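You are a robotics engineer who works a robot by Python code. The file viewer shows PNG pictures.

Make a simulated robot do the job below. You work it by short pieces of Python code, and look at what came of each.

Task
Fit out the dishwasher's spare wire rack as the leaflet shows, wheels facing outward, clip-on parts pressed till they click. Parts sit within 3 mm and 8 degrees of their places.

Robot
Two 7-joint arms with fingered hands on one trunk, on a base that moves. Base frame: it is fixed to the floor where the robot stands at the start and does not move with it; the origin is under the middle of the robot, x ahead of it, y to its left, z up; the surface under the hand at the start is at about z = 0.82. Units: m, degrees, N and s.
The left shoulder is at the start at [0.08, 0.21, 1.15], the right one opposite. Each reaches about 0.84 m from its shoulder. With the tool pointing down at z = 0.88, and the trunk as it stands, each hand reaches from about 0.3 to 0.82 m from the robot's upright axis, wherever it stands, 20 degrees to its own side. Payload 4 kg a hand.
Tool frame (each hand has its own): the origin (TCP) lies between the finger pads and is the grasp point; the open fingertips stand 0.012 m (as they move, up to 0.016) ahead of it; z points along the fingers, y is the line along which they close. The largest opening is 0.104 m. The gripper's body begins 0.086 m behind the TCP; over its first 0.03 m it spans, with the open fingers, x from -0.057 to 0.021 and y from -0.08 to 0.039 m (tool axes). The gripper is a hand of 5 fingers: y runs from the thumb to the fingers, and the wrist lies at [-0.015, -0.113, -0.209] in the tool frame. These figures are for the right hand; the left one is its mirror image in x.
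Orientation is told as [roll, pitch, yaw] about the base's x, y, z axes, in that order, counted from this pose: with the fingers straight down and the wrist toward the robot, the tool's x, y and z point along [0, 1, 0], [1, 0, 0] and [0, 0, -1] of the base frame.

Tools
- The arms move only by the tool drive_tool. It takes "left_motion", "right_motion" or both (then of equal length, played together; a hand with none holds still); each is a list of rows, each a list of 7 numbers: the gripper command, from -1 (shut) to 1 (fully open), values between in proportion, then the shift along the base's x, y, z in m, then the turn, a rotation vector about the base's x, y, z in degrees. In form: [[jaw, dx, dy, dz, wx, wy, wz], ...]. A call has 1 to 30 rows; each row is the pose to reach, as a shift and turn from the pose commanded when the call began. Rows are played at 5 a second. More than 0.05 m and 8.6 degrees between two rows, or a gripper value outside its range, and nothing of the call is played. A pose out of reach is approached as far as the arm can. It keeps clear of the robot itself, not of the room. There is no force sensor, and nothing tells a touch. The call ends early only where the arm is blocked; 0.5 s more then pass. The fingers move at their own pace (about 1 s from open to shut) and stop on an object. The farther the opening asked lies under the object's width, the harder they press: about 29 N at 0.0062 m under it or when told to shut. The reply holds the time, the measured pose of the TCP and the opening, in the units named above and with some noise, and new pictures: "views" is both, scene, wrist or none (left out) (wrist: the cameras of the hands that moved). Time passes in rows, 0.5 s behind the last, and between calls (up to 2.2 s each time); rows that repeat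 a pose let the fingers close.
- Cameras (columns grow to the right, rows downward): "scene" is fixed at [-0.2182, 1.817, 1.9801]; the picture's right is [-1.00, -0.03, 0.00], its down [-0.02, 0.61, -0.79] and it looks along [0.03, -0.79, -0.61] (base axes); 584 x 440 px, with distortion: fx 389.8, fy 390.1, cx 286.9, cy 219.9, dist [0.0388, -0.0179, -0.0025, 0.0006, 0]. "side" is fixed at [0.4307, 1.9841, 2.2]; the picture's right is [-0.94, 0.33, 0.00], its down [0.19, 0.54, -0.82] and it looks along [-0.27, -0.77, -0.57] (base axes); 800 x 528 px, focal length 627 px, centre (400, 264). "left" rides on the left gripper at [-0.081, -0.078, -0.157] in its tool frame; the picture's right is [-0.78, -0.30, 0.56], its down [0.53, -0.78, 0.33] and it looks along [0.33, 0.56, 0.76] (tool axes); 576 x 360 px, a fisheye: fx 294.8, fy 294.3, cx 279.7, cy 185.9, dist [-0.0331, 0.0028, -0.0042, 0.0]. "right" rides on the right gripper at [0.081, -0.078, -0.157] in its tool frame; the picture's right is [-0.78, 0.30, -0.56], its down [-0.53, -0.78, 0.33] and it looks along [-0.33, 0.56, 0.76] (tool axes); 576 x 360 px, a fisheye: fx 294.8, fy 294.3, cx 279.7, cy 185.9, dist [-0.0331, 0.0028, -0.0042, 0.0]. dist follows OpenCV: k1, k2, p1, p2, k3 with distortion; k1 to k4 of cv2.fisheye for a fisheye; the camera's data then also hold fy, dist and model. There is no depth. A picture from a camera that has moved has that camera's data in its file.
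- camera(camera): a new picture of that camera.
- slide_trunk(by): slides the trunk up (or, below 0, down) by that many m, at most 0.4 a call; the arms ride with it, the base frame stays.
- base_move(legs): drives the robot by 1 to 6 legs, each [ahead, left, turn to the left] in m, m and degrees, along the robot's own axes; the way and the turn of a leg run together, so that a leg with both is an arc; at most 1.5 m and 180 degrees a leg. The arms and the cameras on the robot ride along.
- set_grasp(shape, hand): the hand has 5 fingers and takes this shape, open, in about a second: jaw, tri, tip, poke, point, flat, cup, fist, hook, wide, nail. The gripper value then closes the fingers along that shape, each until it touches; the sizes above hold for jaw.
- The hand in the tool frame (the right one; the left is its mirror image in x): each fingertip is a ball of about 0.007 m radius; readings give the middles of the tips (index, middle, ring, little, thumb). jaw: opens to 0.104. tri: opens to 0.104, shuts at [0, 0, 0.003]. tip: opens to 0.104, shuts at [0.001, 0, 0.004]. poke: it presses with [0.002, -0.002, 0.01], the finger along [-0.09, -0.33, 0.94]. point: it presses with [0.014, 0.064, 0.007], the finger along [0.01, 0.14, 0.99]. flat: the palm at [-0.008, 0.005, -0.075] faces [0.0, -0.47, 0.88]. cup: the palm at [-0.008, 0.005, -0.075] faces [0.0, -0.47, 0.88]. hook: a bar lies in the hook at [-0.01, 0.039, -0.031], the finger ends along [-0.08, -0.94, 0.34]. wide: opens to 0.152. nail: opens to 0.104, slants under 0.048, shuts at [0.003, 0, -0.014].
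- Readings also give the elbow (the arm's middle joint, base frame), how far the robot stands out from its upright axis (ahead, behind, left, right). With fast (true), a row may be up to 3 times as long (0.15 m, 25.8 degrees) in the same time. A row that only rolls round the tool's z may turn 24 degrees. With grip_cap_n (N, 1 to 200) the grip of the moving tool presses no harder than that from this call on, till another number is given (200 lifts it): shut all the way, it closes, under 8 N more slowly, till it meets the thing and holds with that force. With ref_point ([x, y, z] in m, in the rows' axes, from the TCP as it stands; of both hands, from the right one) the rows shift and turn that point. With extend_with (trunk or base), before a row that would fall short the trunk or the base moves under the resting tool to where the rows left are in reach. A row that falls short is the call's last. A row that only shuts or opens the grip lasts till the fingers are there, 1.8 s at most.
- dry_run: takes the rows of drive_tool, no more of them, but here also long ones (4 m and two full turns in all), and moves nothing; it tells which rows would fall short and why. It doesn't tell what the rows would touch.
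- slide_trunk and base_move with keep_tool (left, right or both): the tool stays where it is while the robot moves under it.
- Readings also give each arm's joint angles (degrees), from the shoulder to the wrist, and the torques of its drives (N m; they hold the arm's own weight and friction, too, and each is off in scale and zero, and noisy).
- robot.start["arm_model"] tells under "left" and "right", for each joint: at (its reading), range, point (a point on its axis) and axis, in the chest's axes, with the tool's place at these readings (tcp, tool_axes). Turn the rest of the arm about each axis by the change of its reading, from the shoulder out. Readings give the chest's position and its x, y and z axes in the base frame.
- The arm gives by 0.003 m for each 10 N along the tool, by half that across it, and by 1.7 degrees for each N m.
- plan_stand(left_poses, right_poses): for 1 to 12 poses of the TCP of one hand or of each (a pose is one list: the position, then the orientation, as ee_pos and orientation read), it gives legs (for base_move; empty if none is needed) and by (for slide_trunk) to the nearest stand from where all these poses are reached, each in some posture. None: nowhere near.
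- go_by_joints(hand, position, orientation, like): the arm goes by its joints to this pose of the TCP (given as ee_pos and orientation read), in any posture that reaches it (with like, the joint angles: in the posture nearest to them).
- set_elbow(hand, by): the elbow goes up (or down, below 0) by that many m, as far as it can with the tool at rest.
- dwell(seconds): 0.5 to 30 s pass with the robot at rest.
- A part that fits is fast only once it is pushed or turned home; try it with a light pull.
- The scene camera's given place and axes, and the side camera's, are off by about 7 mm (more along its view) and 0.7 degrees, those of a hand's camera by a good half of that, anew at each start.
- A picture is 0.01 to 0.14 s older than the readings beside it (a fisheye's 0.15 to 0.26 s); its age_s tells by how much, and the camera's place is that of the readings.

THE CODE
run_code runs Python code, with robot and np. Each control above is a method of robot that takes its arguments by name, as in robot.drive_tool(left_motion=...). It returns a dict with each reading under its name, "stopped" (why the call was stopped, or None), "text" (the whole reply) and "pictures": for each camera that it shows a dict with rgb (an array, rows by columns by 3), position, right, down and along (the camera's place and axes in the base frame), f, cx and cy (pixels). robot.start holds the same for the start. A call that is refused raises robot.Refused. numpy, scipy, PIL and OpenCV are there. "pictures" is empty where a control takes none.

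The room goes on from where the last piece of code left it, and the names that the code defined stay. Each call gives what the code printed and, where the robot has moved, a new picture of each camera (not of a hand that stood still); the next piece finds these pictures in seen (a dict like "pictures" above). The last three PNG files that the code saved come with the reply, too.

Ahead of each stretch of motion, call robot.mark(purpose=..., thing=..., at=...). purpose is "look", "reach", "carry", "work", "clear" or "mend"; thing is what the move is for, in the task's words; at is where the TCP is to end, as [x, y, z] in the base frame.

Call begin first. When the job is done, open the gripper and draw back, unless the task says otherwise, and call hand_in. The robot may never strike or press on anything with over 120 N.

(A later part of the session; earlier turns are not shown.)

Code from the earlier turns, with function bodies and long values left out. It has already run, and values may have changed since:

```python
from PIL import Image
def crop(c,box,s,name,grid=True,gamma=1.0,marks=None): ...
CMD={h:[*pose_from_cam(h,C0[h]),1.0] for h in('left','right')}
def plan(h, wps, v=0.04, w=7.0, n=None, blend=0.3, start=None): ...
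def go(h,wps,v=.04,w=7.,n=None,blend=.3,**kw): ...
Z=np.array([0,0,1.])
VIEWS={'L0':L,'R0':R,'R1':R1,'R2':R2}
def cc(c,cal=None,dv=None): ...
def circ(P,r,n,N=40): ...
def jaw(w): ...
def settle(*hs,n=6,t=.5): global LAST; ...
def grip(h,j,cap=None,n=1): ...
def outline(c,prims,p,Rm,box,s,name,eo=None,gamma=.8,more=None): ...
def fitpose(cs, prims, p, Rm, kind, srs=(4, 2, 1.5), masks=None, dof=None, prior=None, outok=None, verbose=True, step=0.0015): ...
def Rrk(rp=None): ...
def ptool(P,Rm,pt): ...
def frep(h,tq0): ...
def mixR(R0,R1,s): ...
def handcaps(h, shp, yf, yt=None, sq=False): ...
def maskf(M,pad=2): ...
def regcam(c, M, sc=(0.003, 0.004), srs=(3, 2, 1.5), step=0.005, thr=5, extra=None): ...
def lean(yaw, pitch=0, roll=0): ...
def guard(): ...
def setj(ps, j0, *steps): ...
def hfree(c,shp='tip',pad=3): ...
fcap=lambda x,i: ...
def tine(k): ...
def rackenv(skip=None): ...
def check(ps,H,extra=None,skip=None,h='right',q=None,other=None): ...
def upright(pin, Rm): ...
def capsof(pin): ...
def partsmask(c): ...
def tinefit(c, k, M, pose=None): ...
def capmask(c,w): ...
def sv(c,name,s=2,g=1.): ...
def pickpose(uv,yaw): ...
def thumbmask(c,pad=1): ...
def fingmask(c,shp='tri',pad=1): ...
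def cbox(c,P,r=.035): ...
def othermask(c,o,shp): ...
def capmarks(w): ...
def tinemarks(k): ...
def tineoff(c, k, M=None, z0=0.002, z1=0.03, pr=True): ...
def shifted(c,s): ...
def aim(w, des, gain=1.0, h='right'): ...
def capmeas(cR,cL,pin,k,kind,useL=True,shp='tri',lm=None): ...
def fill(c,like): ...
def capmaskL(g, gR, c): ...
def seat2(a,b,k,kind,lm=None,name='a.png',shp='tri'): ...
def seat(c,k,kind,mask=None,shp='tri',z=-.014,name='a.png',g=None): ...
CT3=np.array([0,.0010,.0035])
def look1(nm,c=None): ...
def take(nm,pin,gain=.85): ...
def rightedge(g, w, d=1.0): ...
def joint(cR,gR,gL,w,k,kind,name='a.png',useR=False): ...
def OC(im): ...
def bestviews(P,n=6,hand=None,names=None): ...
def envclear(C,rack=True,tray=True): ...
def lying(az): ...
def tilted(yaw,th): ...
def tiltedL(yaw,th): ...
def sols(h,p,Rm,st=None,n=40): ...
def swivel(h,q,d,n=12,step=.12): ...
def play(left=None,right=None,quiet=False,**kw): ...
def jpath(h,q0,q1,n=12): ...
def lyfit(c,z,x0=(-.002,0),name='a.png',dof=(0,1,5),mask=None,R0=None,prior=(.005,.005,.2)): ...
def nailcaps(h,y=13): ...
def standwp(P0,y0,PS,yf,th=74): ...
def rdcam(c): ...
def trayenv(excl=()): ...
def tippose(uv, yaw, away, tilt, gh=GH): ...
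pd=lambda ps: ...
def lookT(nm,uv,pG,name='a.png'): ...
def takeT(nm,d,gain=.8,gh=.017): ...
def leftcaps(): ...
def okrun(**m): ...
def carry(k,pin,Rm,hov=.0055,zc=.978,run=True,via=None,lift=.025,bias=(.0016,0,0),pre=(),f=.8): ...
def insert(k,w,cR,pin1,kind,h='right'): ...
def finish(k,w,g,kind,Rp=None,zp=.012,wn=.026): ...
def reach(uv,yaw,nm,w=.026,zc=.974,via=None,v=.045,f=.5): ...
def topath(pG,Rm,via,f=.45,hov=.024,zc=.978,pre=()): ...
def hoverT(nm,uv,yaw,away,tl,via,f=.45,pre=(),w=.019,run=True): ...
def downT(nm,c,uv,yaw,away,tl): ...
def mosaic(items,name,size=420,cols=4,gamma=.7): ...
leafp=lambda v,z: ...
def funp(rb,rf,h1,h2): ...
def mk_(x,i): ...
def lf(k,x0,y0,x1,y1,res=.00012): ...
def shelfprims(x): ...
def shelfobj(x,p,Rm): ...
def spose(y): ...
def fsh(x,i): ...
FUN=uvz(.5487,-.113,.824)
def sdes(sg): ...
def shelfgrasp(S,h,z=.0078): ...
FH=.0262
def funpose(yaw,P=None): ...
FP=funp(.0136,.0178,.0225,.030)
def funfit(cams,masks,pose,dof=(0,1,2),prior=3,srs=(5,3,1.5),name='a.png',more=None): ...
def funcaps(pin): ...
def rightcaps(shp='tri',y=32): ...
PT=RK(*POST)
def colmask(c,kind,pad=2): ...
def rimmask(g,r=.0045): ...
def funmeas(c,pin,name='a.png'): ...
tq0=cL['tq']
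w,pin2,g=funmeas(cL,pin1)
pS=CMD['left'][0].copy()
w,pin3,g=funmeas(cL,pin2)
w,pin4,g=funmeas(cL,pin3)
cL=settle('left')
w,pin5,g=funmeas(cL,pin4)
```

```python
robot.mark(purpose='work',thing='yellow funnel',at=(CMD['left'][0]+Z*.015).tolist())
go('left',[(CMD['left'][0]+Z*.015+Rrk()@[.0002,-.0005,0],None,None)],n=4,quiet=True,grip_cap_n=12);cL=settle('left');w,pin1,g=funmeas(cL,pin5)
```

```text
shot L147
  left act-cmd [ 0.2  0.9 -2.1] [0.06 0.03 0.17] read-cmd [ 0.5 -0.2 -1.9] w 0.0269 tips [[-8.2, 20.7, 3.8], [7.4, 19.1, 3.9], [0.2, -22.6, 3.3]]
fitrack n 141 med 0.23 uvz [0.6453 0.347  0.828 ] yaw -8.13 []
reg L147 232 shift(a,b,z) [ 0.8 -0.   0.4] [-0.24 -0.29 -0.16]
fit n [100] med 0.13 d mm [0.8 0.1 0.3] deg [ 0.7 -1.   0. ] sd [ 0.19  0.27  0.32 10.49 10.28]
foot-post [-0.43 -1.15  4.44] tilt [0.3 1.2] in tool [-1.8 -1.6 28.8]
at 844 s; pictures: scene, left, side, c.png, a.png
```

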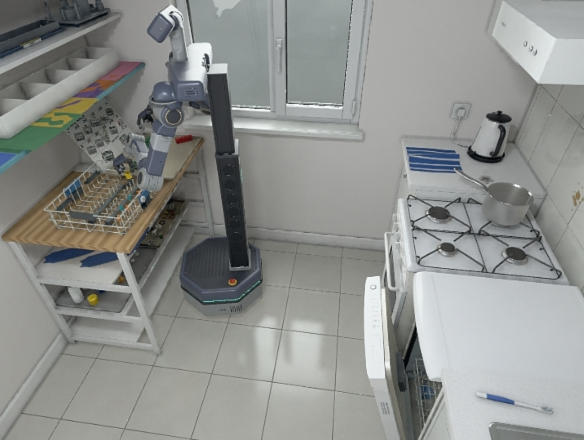

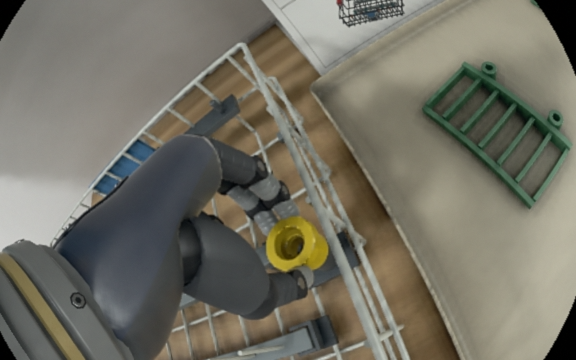

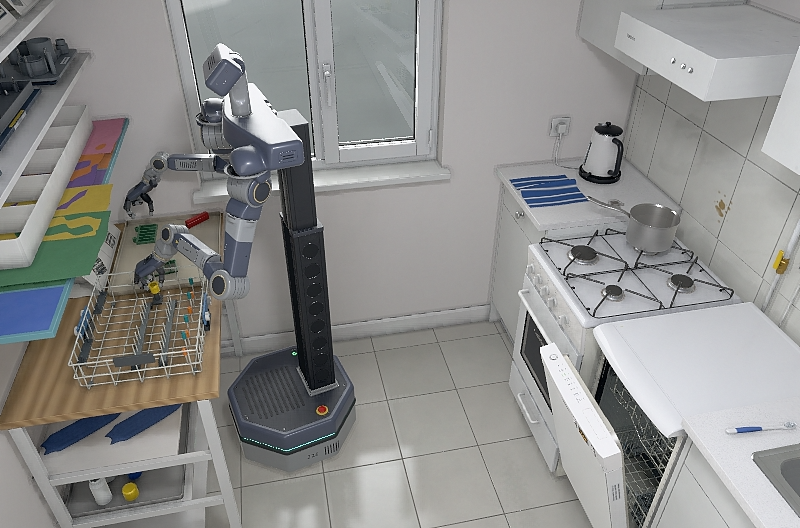

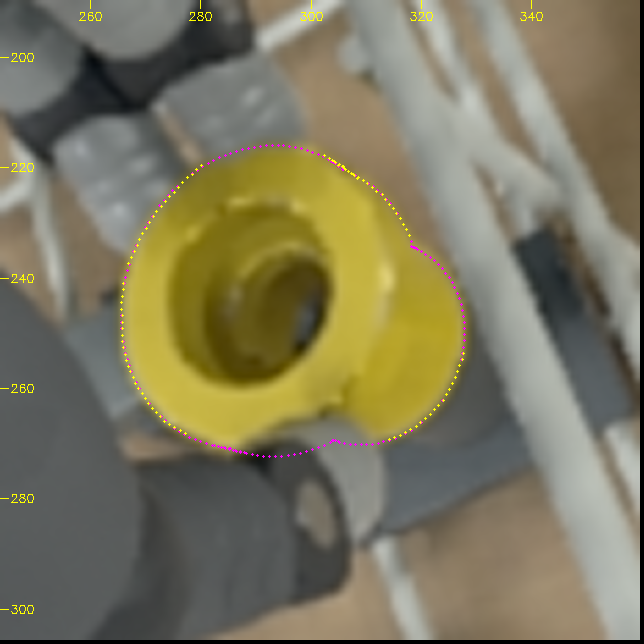

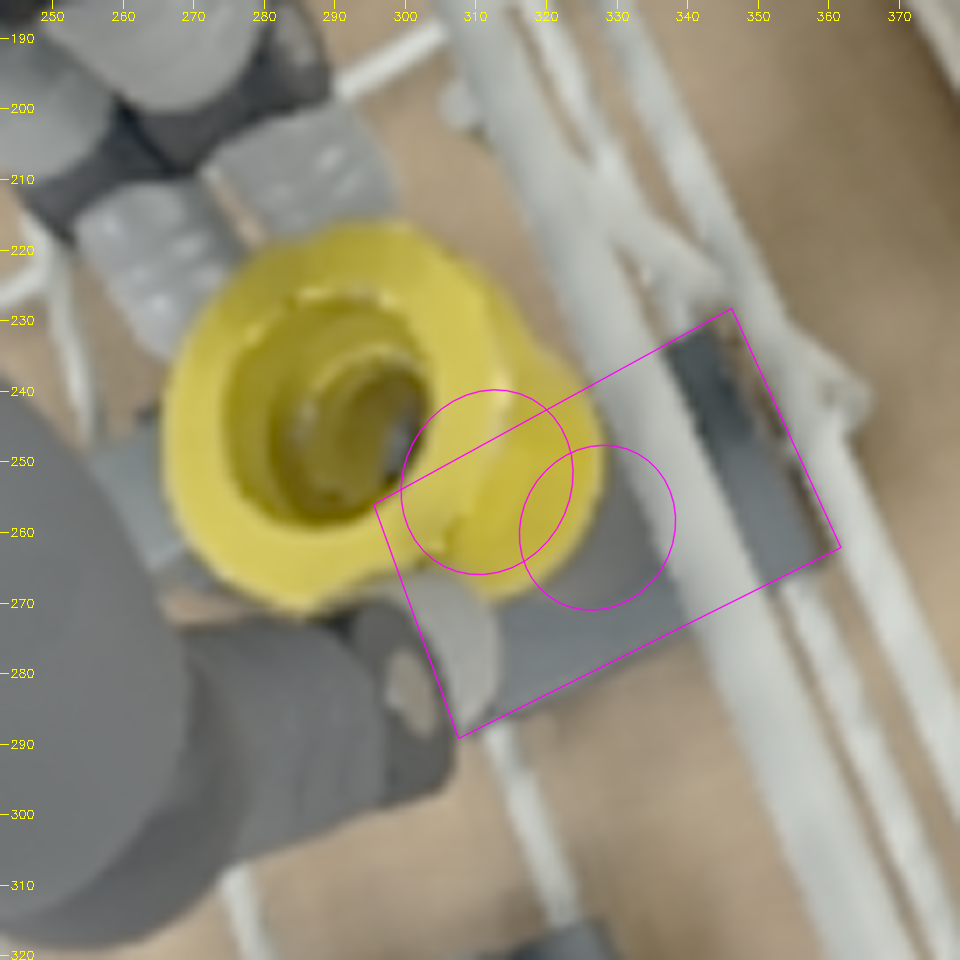

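```python
tq0=cL['tq'];p1,R1=aim(w,PT+Z*.002+Rrk()@[-.0002,0,0],.5,'left')
go('left',[(p1,R1,None),(p1-Z*.007,None,None)],n=5,quiet=True);F=frep('left',tq0)
if F[2]<2.5:
    go('left',[(p1-Z*.016,None,None)],n=4,quiet=True);F=frep('left',tq0)
cL=settle('left');w,pin2,g=funmeas(cL,pin1)
```

```text
F(a,b,z) [-0.3  0.2 -0.2] err [ 0.5  1.2 -2.5] w 0.0269
  F(a,b,z) [-0.2  0.2  2.5] err [-0.8  0.2 -1.3] w 0.027
shot L148
  left act-cmd [-1.4  2.  -0.8] [ 0.14 -0.31  0.21] read-cmd [-0.7  0.6 -1.3] w 0.027 tips [[-8.2, 20.7, 3.8], [7.4, 19.1, 3.9], [-0.9, -22.3, 2.7]]
fitrack n 140 med 0.30 uvz [0.6449 0.348  0.8294] yaw -8.12 []
reg L148 235 shift(a,b,z) [ 0.8 -1.1 -0.5] [-0.37 -0.21 -0.23]
fit n [51] med 0.11 d mm [ 0.1 -0.   0. ] deg [-0.5 -0.4  0. ] sd [ 0.34  0.33  0.39 14.   29.75]
foot-post [ -1.47  -0.25 -13.69] tilt [-0.7  1. ] in tool [-1.8 -1.4 28.8]
at 847 s; pictures: scene, left, side, c.png, a.png
```

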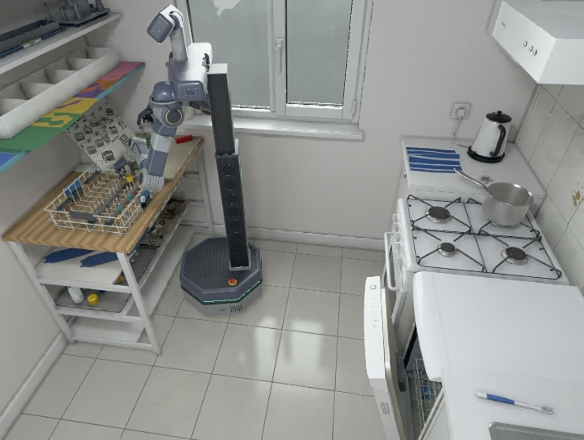

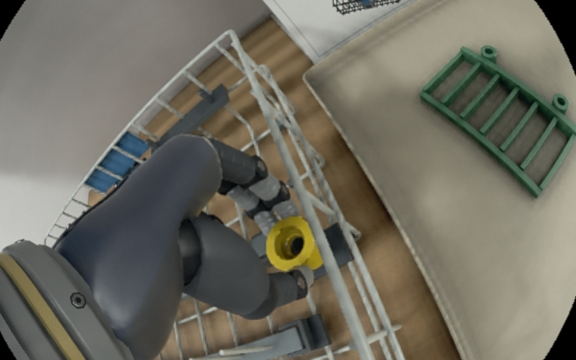

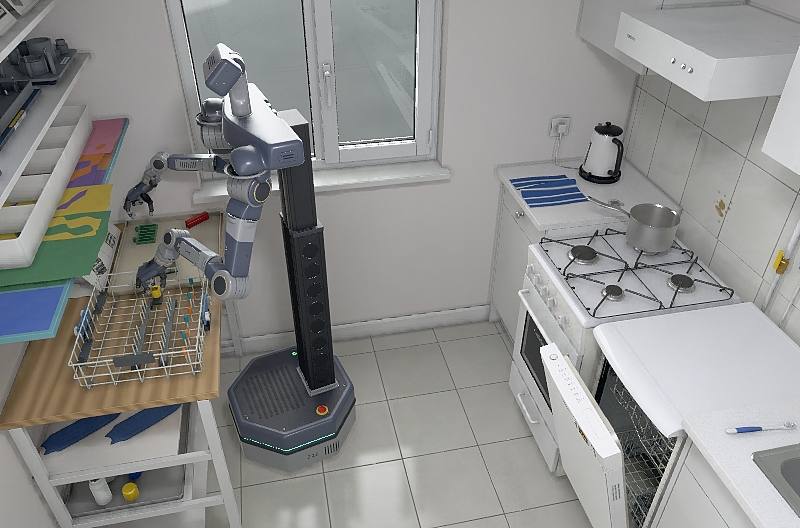

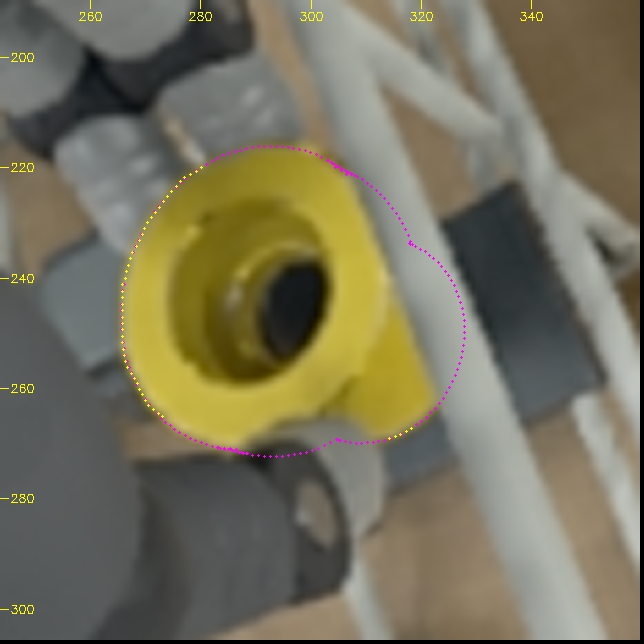

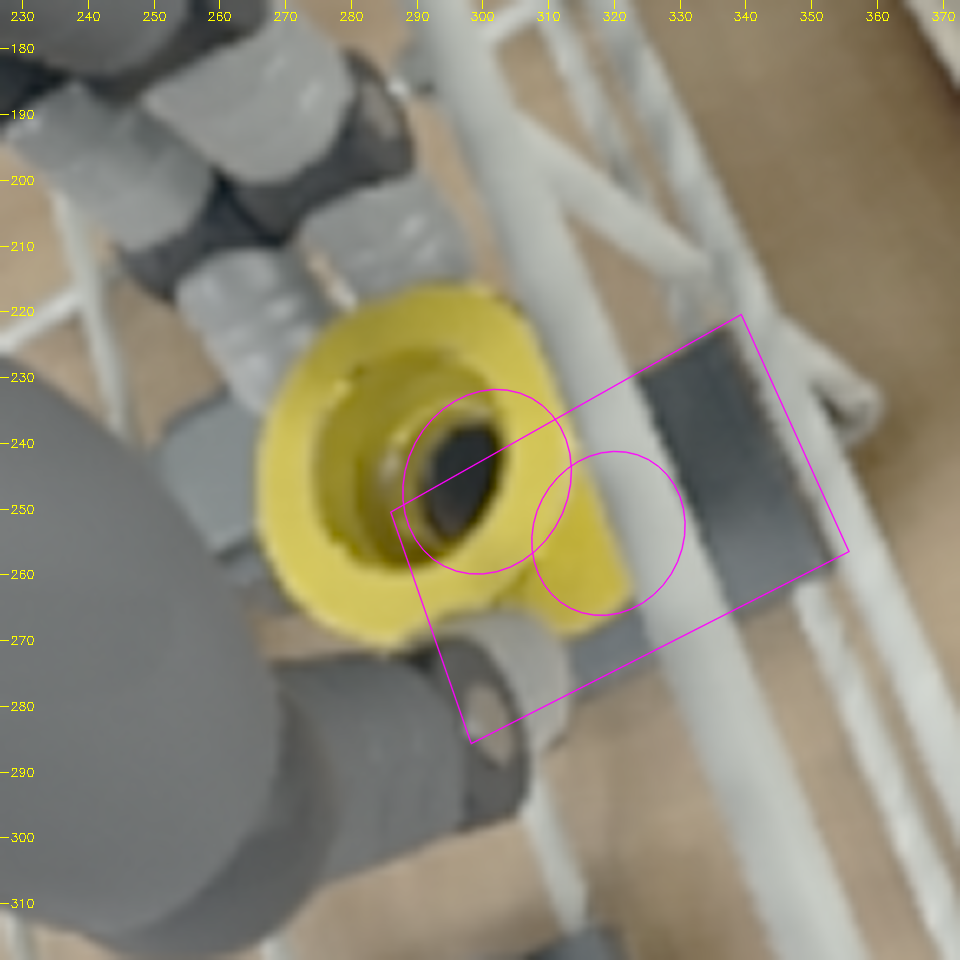

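```python
off=CMD['left'][0]-g['pose'][0];Rp=lean(0,0,-1);pP=PT+Z*.0155-Rp@np.array([0,.001,.0108])+off;p0,R0=CMD['left'][:2]
ps=[[p0,R0,jaw(.042)]]*2;up_=plan('left',[(p0+Z*.008,mixR(R0,Rp,.3),None),(pP+Z*.005,Rp,None)],n=4,start=ps[-1]);ps=ps+up_+[[pP+Z*.0045,Rp,jaw(.013)]]*2
check(ps,handcaps('left','tri',28,29),h='left',other=rightcaps())
play(left=ps,quiet=True,grip_cap_n=40);cL=settle('left')
def funseat(c,name='a.png',z=-.015,shp='tri',rim=True):
    g=regcam(c,hfree(c,shp)[1]|partsmask(cc(c))|colmask(c,'yellow')|colmask(c,'green'));fm_=fingmask(c,shp);rm=maskf(rimmask(g),0);d=PT-g['position'];e=np.cross(d,Z);e/=np.linalg.norm(e)
    B=np.zeros((6,2));B[:3,0]=e;B[2,1]=1;p,Rm,Eo=fitpose([g],FP,PT+Z*z,np.eye(3),'yellow',srs=(4,2,1.5),masks=[lambda uv,P=None:fm_(uv)&rm(uv)],dof=B,prior=[.002,.01],step=.0008)
    b,s=cbox(g,PT,.04);outline(g,FP,p,Rm,b,s,name,Eo[0]);print('funnel seat',c['name'],((p-PT)@Rrk()*1e3).round(2));return g
g=funseat(cL)
```

```text
8 rows; rack ('ix2', 'top', 14.6) other ('cam', 'cam', 260.2) env (67, 'table') margin 43 err 0 q [ 19.  16. -72.  96.  -8. -72.  43.]
shot L149
  left act-cmd [ 1.2  1.8 -1.1] [-0.11 -0.08  0.2 ] read-cmd [ 0.4  1.3 -2.5] w 0.0122 tips [[-8.8, 13.8, 4.4], [8.9, 13.5, 4.0], [-0.3, -14.5, 2.5]]
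fitrack n 137 med 0.26 uvz [0.6464 0.3477 0.8297] yaw -8.16 []
reg L149 233 shift(a,b,z) [-0.5 -0.9 -0.9] [-0.3  -0.23 -0.16]
fit n [49] med 0.15 d mm [-0.6  0.8 -0.6] deg [0. 0. 0.] sd [0.09 0.15]
funnel seat L149 [ -0.68   0.68 -15.64]
at 851 s; pictures: scene, left, side, a.png
```

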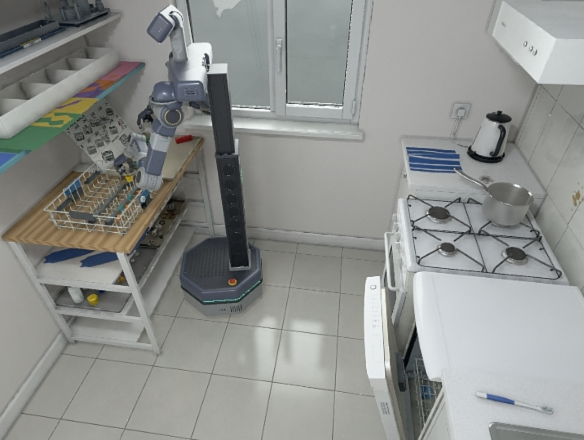

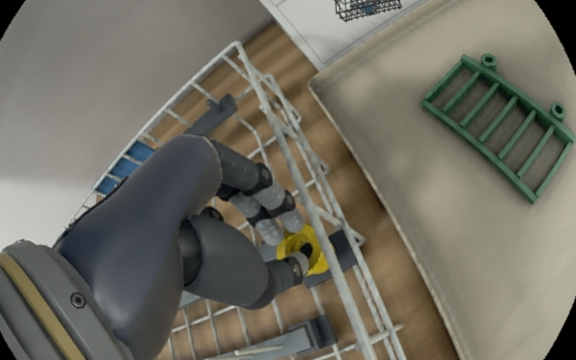

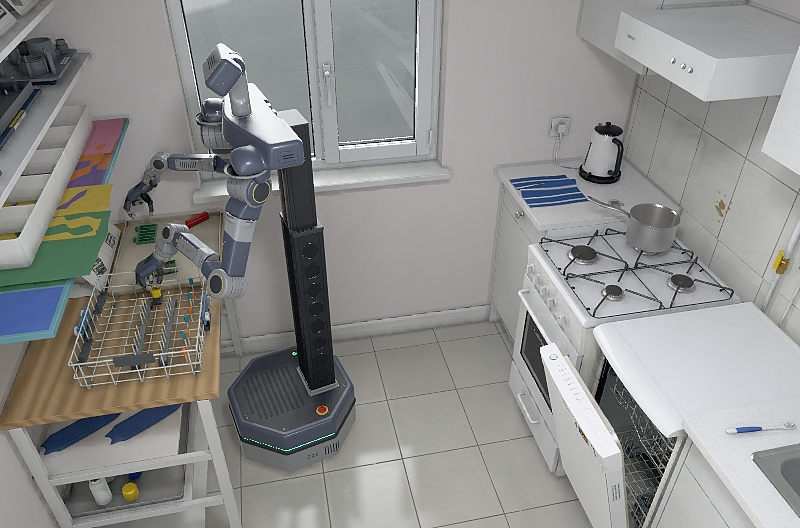

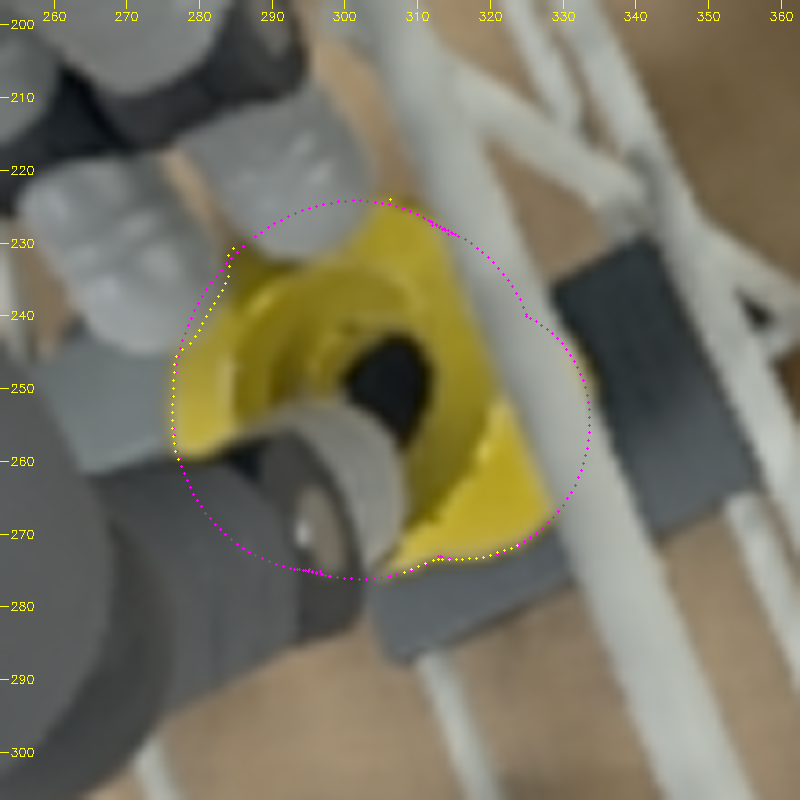

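```python
tq0=cL['tq'];pH=CMD['left'][0].copy();print('tips above flange',((g['pose'][0]-PT)@Rrk()*1e3).round(1)-[0,0,10.8+14.4])
go('left',[(pH-Z*.013,None,None)],n=6,quiet=True,grip_cap_n=200);F=frep('left',tq0);cP=settle('left');g=funseat(cP)
```

```text
tips above flange [0.3 0.6 4.9]
  F(a,b,z) [-2.4  0.5 19.5] err [1.7 0.2 8.7] w 0.014
shot L150
  left act-cmd [-1.   0.1  6.9] [-0.24  0.02  0.03] read-cmd [-2.  -0.4  6.9] w 0.0127 tips [[-8.7, 9.6, 2.9], [9.7, 10.4, 3.5], [1.6, -11.6, 1.9]]
fitrack n 118 med 0.26 uvz [0.6458 0.3469 0.8284] yaw -8.30 []
reg L150 210 shift(a,b,z) [0.5 0.1 0.3] [-0.37 -0.28 -0.07]
fit n [26] med 0.15 d mm [-0.2  0.3 -1.1] deg [0. 0. 0.] sd [0.1 0.2]
funnel seat L150 [ -0.23   0.23 -16.07]
at 853 s; pictures: scene, left, side, a.png
```

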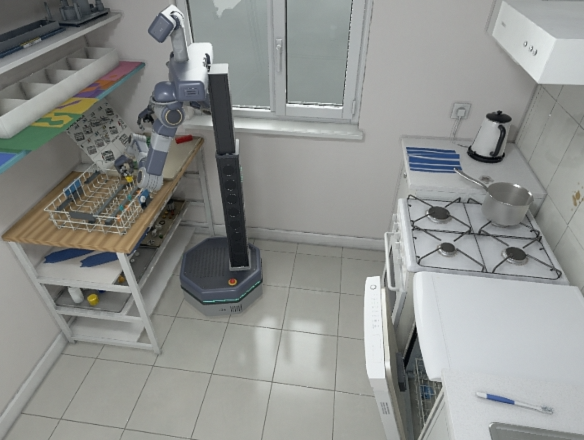

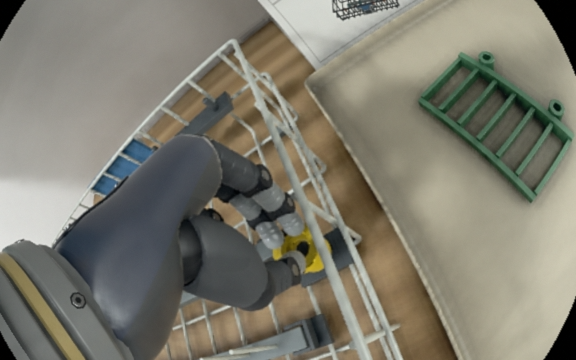

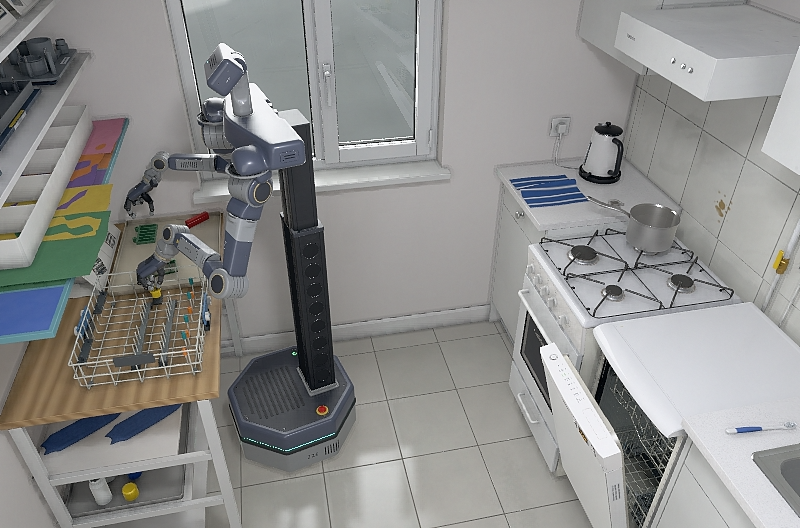

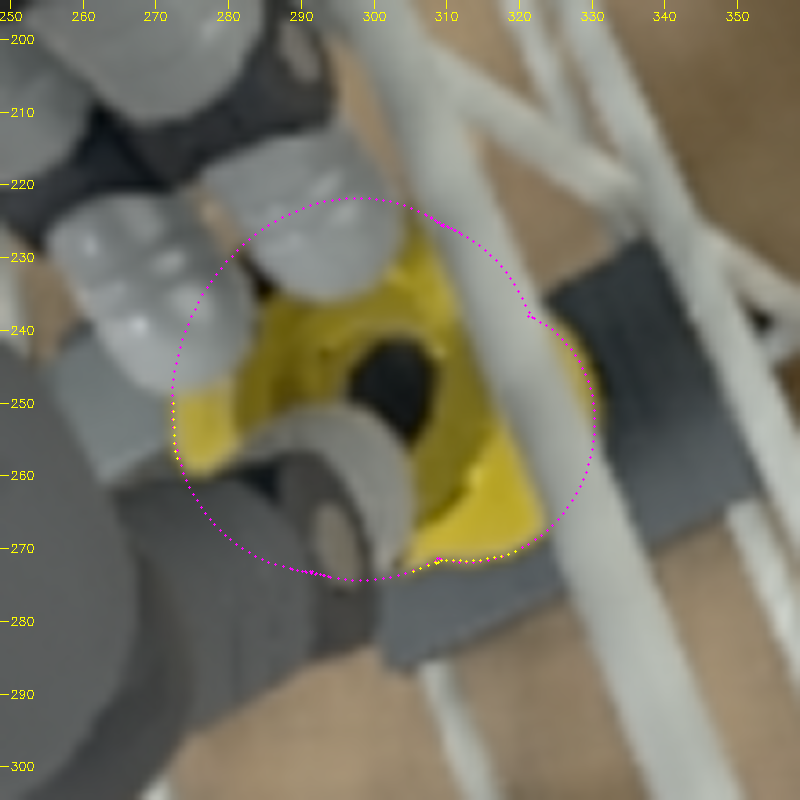

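```python
robot.mark(purpose='clear',thing='yellow funnel',at=(pH+Z*.03).tolist())
ps=setj(plan('left',[(pH+Z*.03,None,None)],n=6),CMD['left'][2],(3,jaw(.05)));check(ps,handcaps('left','tri',32,33),h='left',other=rightcaps());play(left=ps,quiet=True);cL=settle('left');g=funseat(cL)
```

```text
6 rows; rack ('ix2', 'top', 14.6) other ('cam', 'cam', 259.4) env (73, 'table') margin 37 err 0 q [ 18.  22. -74. 100.  -4. -78.  46.]
shot L151
  left act-cmd [ 1.2  0.9 -2.4] [ 0.15 -0.07  0.17] read-cmd [ 0.7  0.9 -1.7] w 0.0484 tips [[-7.7, 31.7, 3.5], [9.5, 31.9, 4.1], [-0.5, -32.0, 3.4]]
fitrack n 165 med 0.26 uvz [0.6455 0.3468 0.8292] yaw -8.09 []
reg L151 268 shift(a,b,z) [ 0.2  0.3 -0.4] [-0.26 -0.22 -0.18]
fit n [91] med 0.19 d mm [-0.2  0.3 -0.7] deg [0. 0. 0.] sd [0.07 0.12]
funnel seat L151 [ -0.27   0.27 -15.69]
at 855 s; pictures: scene, left, side, a.png
```

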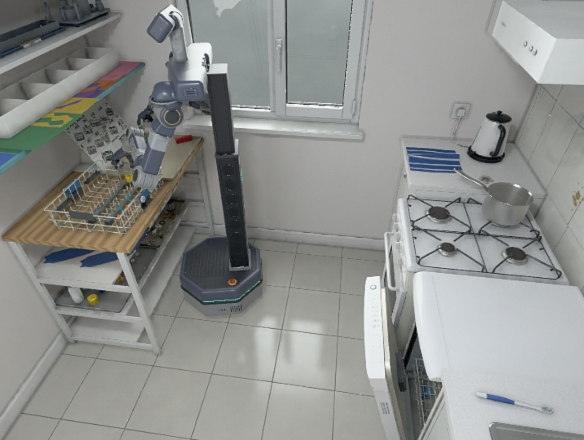

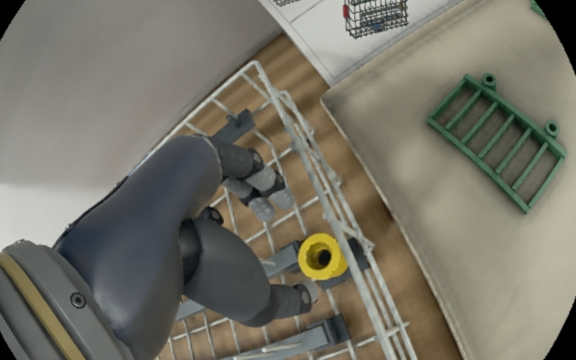

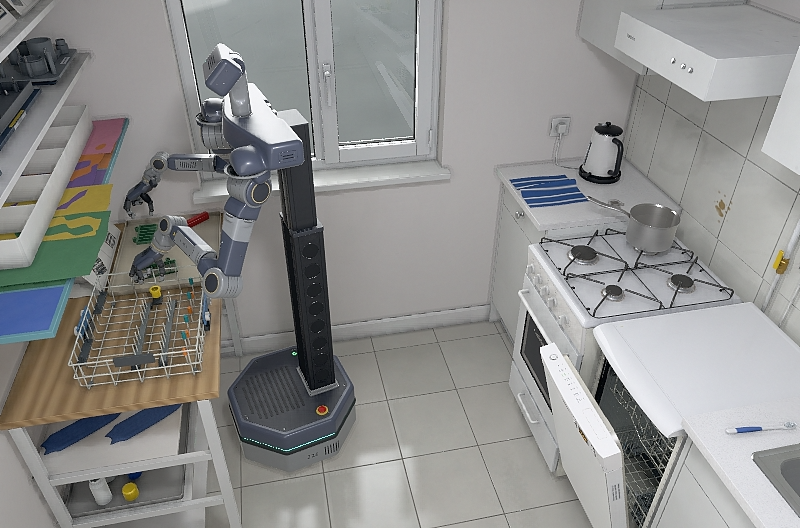

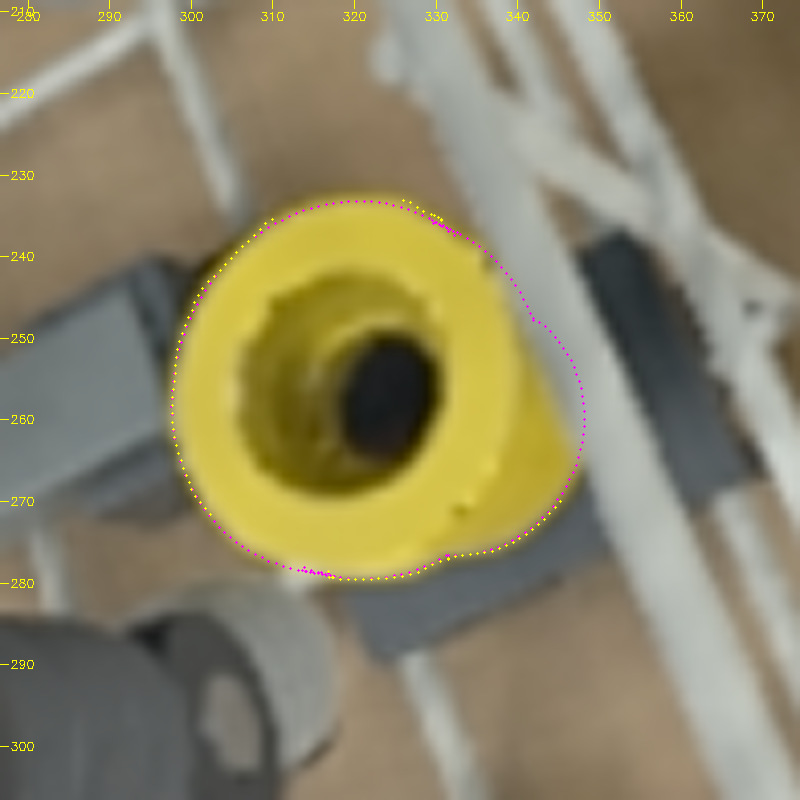

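```python
for k in ['L142','L143','L144','L145','L146','L148','L149','L150','L151']:
    import io,contextlib
    with contextlib.redirect_stdout(io.StringIO()) as f_: funseat(VIEWS[k],'c.png',z={'L142':-.005,'L146':-.010}.get(k,-.015))
    print(f_.getvalue().split('\n')[-2])
T=[]
for k in ['R150','R151','R157','L138']:
    c=cc(k);pose=funfit([c],None,(FUN,np.eye(3)),dof=(0,1,2),prior=4,name='c.png');P=pose[0]
    b,s=cbox(c,P+Z*.022,.022);o=crop(c,b,s,'a.png',gamma=.7,marks=[circ(P+Z*.030,.011,Z),circ(P+Z*.022,.007,Z),circ(P+Z*.016,.007,Z)]);T.append(np.pad(o,((0,804-o.shape[0]),(0,804-o.shape[1]),(0,0))))
Image.fromarray(np.vstack([np.hstack(T[:2]),np.hstack(T[2:])])).save('a.png')
```

```text
funnel seat L142 [-0.57  0.64 -4.57]
funnel seat L143 [ -0.7    0.79 -14.71]
funnel seat L144 [ -0.27   0.31 -16.48]
funnel seat L145 [ -0.42   0.47 -16.15]
funnel seat L146 [ -0.58   0.66 -10.69]
funnel seat L148 [ -0.9    1.01 -15.28]
funnel seat L149 [ -0.68   0.68 -15.64]
funnel seat L150 [ -0.23   0.23 -16.07]
funnel seat L151 [ -0.27   0.27 -15.69]
fit n [177] med 0.11 d mm [2.1 0.3 0.1] deg [0. 0. 0.] sd [0.03 0.09 0.18]
fit n [176] med 0.12 d mm [ 1.   0.6 -0.3] deg [0. 0. 0.] sd [0.03 0.09 0.18]
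fit n [195] med 0.07 d mm [ 2.   1.3 -3.4] deg [0. 0. 0.] sd [0.21 0.15 0.45]
fit n [190] med 0.17 d mm [ 1.1  2.9 -2.6] deg [0. 0. 0.] sd [0.16 0.06 0.23]
at 855 s; pictures: c.png, a.png
```

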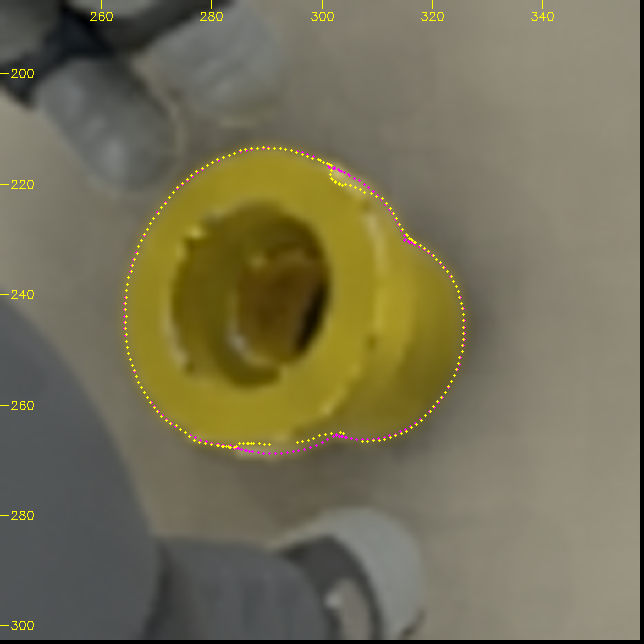

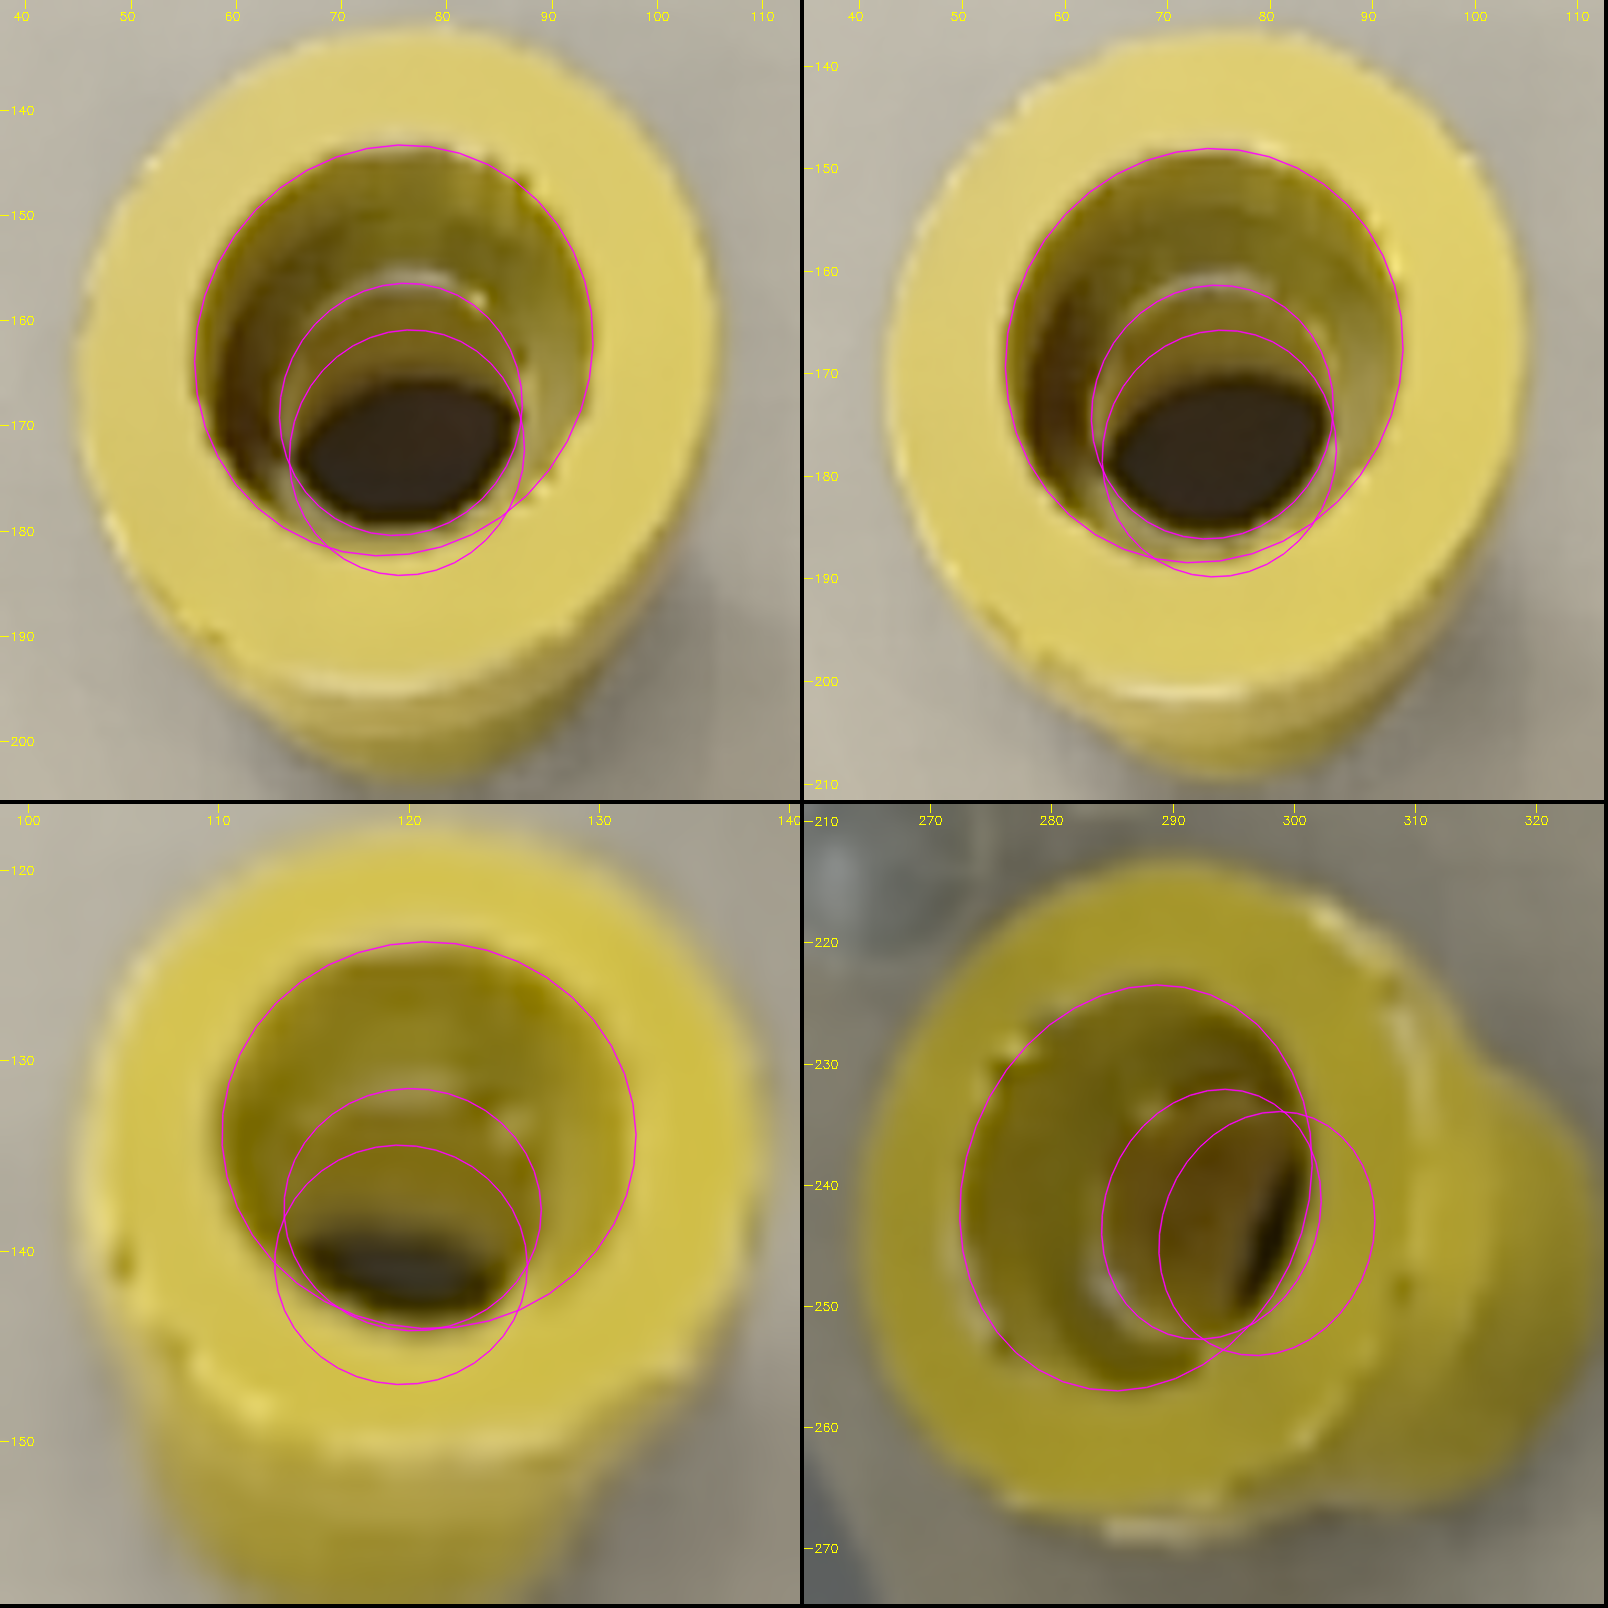

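```python
off=CMD['left'][0]-g['pose'][0];Rp=CMD['left'][1];pG=ptool(PT+Z*(FH-.016),Rp,CT3)+off*[1,1,0]+Z*.0008
robot.mark(purpose='work',thing='yellow funnel',at=pG.tolist())
ps=plan('left',[(pG,None,None)],n=6);ps=setj(ps,CMD['left'][2],(1,jaw(.043)));play(left=ps+[[pG,Rp,jaw(.043)]],quiet=True);grip('left',-1,cap=1);cL=settle('left');g=funseat(cL);print((g['pose'][0]-PT)@Rrk()*1e3)
```

```text
left t 857.8 pos [0.6511, 0.0956, 0.8759] [-1.0, 0.0, -8.2] err mm [-1.1  1.4 -1.1] deg [-0. -0.  0.] w 0.035 q [27.2, 28.3, -93.8, 94.6, -2.3, -70.4, 59.1]
shot L152
  left act-cmd [ 0.9  1.1 -1.6] [ 0.13 -0.06  0.05] read-cmd [-1.3  1.4 -1. ] w 0.0321 tips [[-9.2, 26.4, 3.9], [9.2, 23.3, 4.9], [0.3, -21.8, 3.7]]
fitrack n 102 med 0.15 uvz [0.647  0.3462 0.8285] yaw -8.30 []
reg L152 183 shift(a,b,z) [-0.2  1.1 -0.1] [-0.17 -0.17 -0.13]
fit n [54] med 0.15 d mm [-0.1  0.1 -0.5] deg [0. 0. 0.] sd [0.1  0.09]
funnel seat L152 [ -0.13   0.13 -15.49]
[-1.65603016  1.08710718 12.86465115]
at 858 s; pictures: scene, left, side, a.png
```

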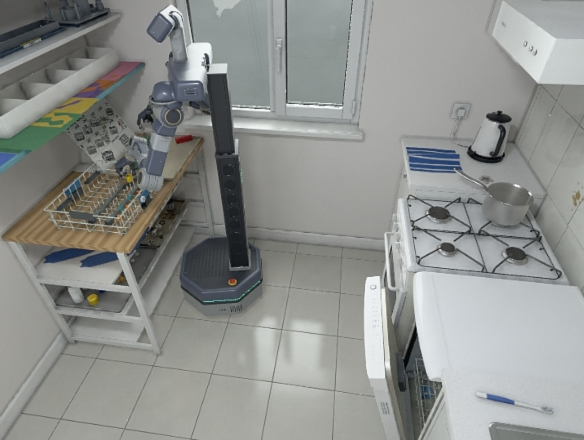

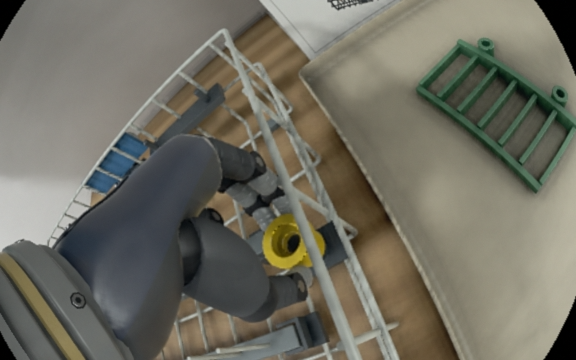

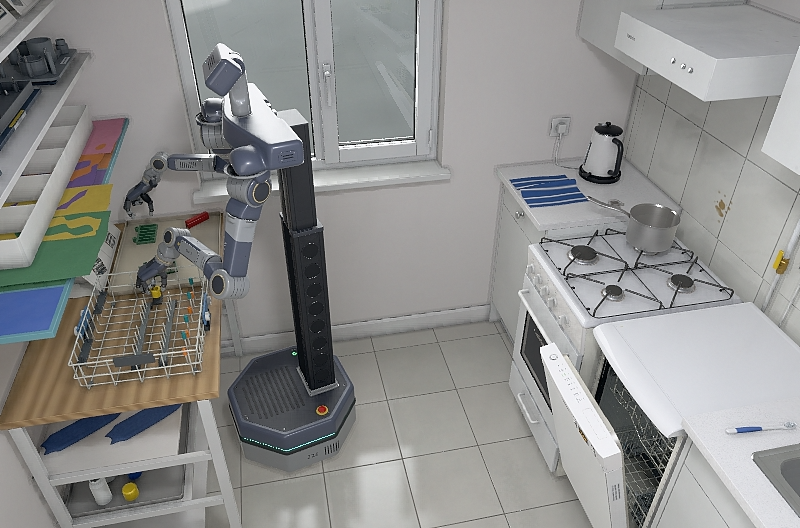

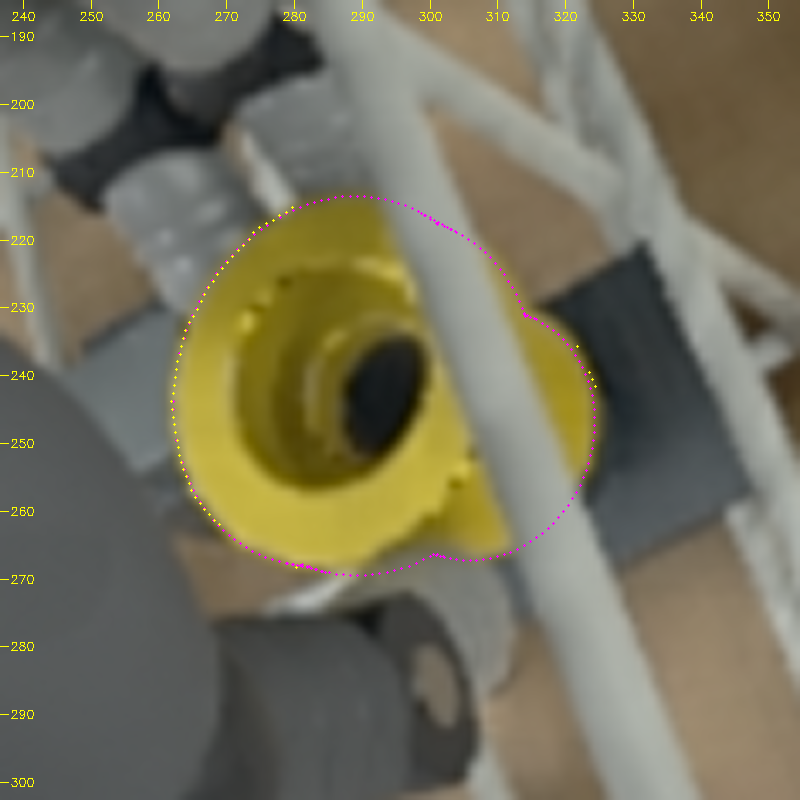

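```python
tq0=cL['tq'];go('left',[(CMD['left'][0]+Z*.007,None,None)],n=4,quiet=True);frep('left',tq0);cL=settle('left');g=funseat(cL,z=-.013);print((g['pose'][0]-PT)@Rrk()*1e3)
```

```text
F(a,b,z) [-0.3 -0.3 -2.3] err [-0.3  2.2 -3. ] w 0.031
shot L153
  left act-cmd [-0.   2.8 -3.1] [ 0.06 -0.02  0.06] read-cmd [ 0.3  2.3 -2.8] w 0.0309 tips [[-9.2, 26.4, 3.9], [9.2, 23.3, 4.9], [0.3, -21.8, 3.7]]
fitrack n 115 med 0.23 uvz [0.6454 0.347  0.8285] yaw -8.13 []
reg L153 195 shift(a,b,z) [ 0.7 -0.1  0.1] [-0.19 -0.17 -0.15]
fit n [50] med 0.13 d mm [-0.1  0.1 -2.5] deg [0. 0. 0.] sd [0.09 0.1 ]
funnel seat L153 [ -0.1    0.1  -15.52]
[-1.90697597  1.40369784 18.49162147]
at 860 s; pictures: scene, left, side, a.png
```

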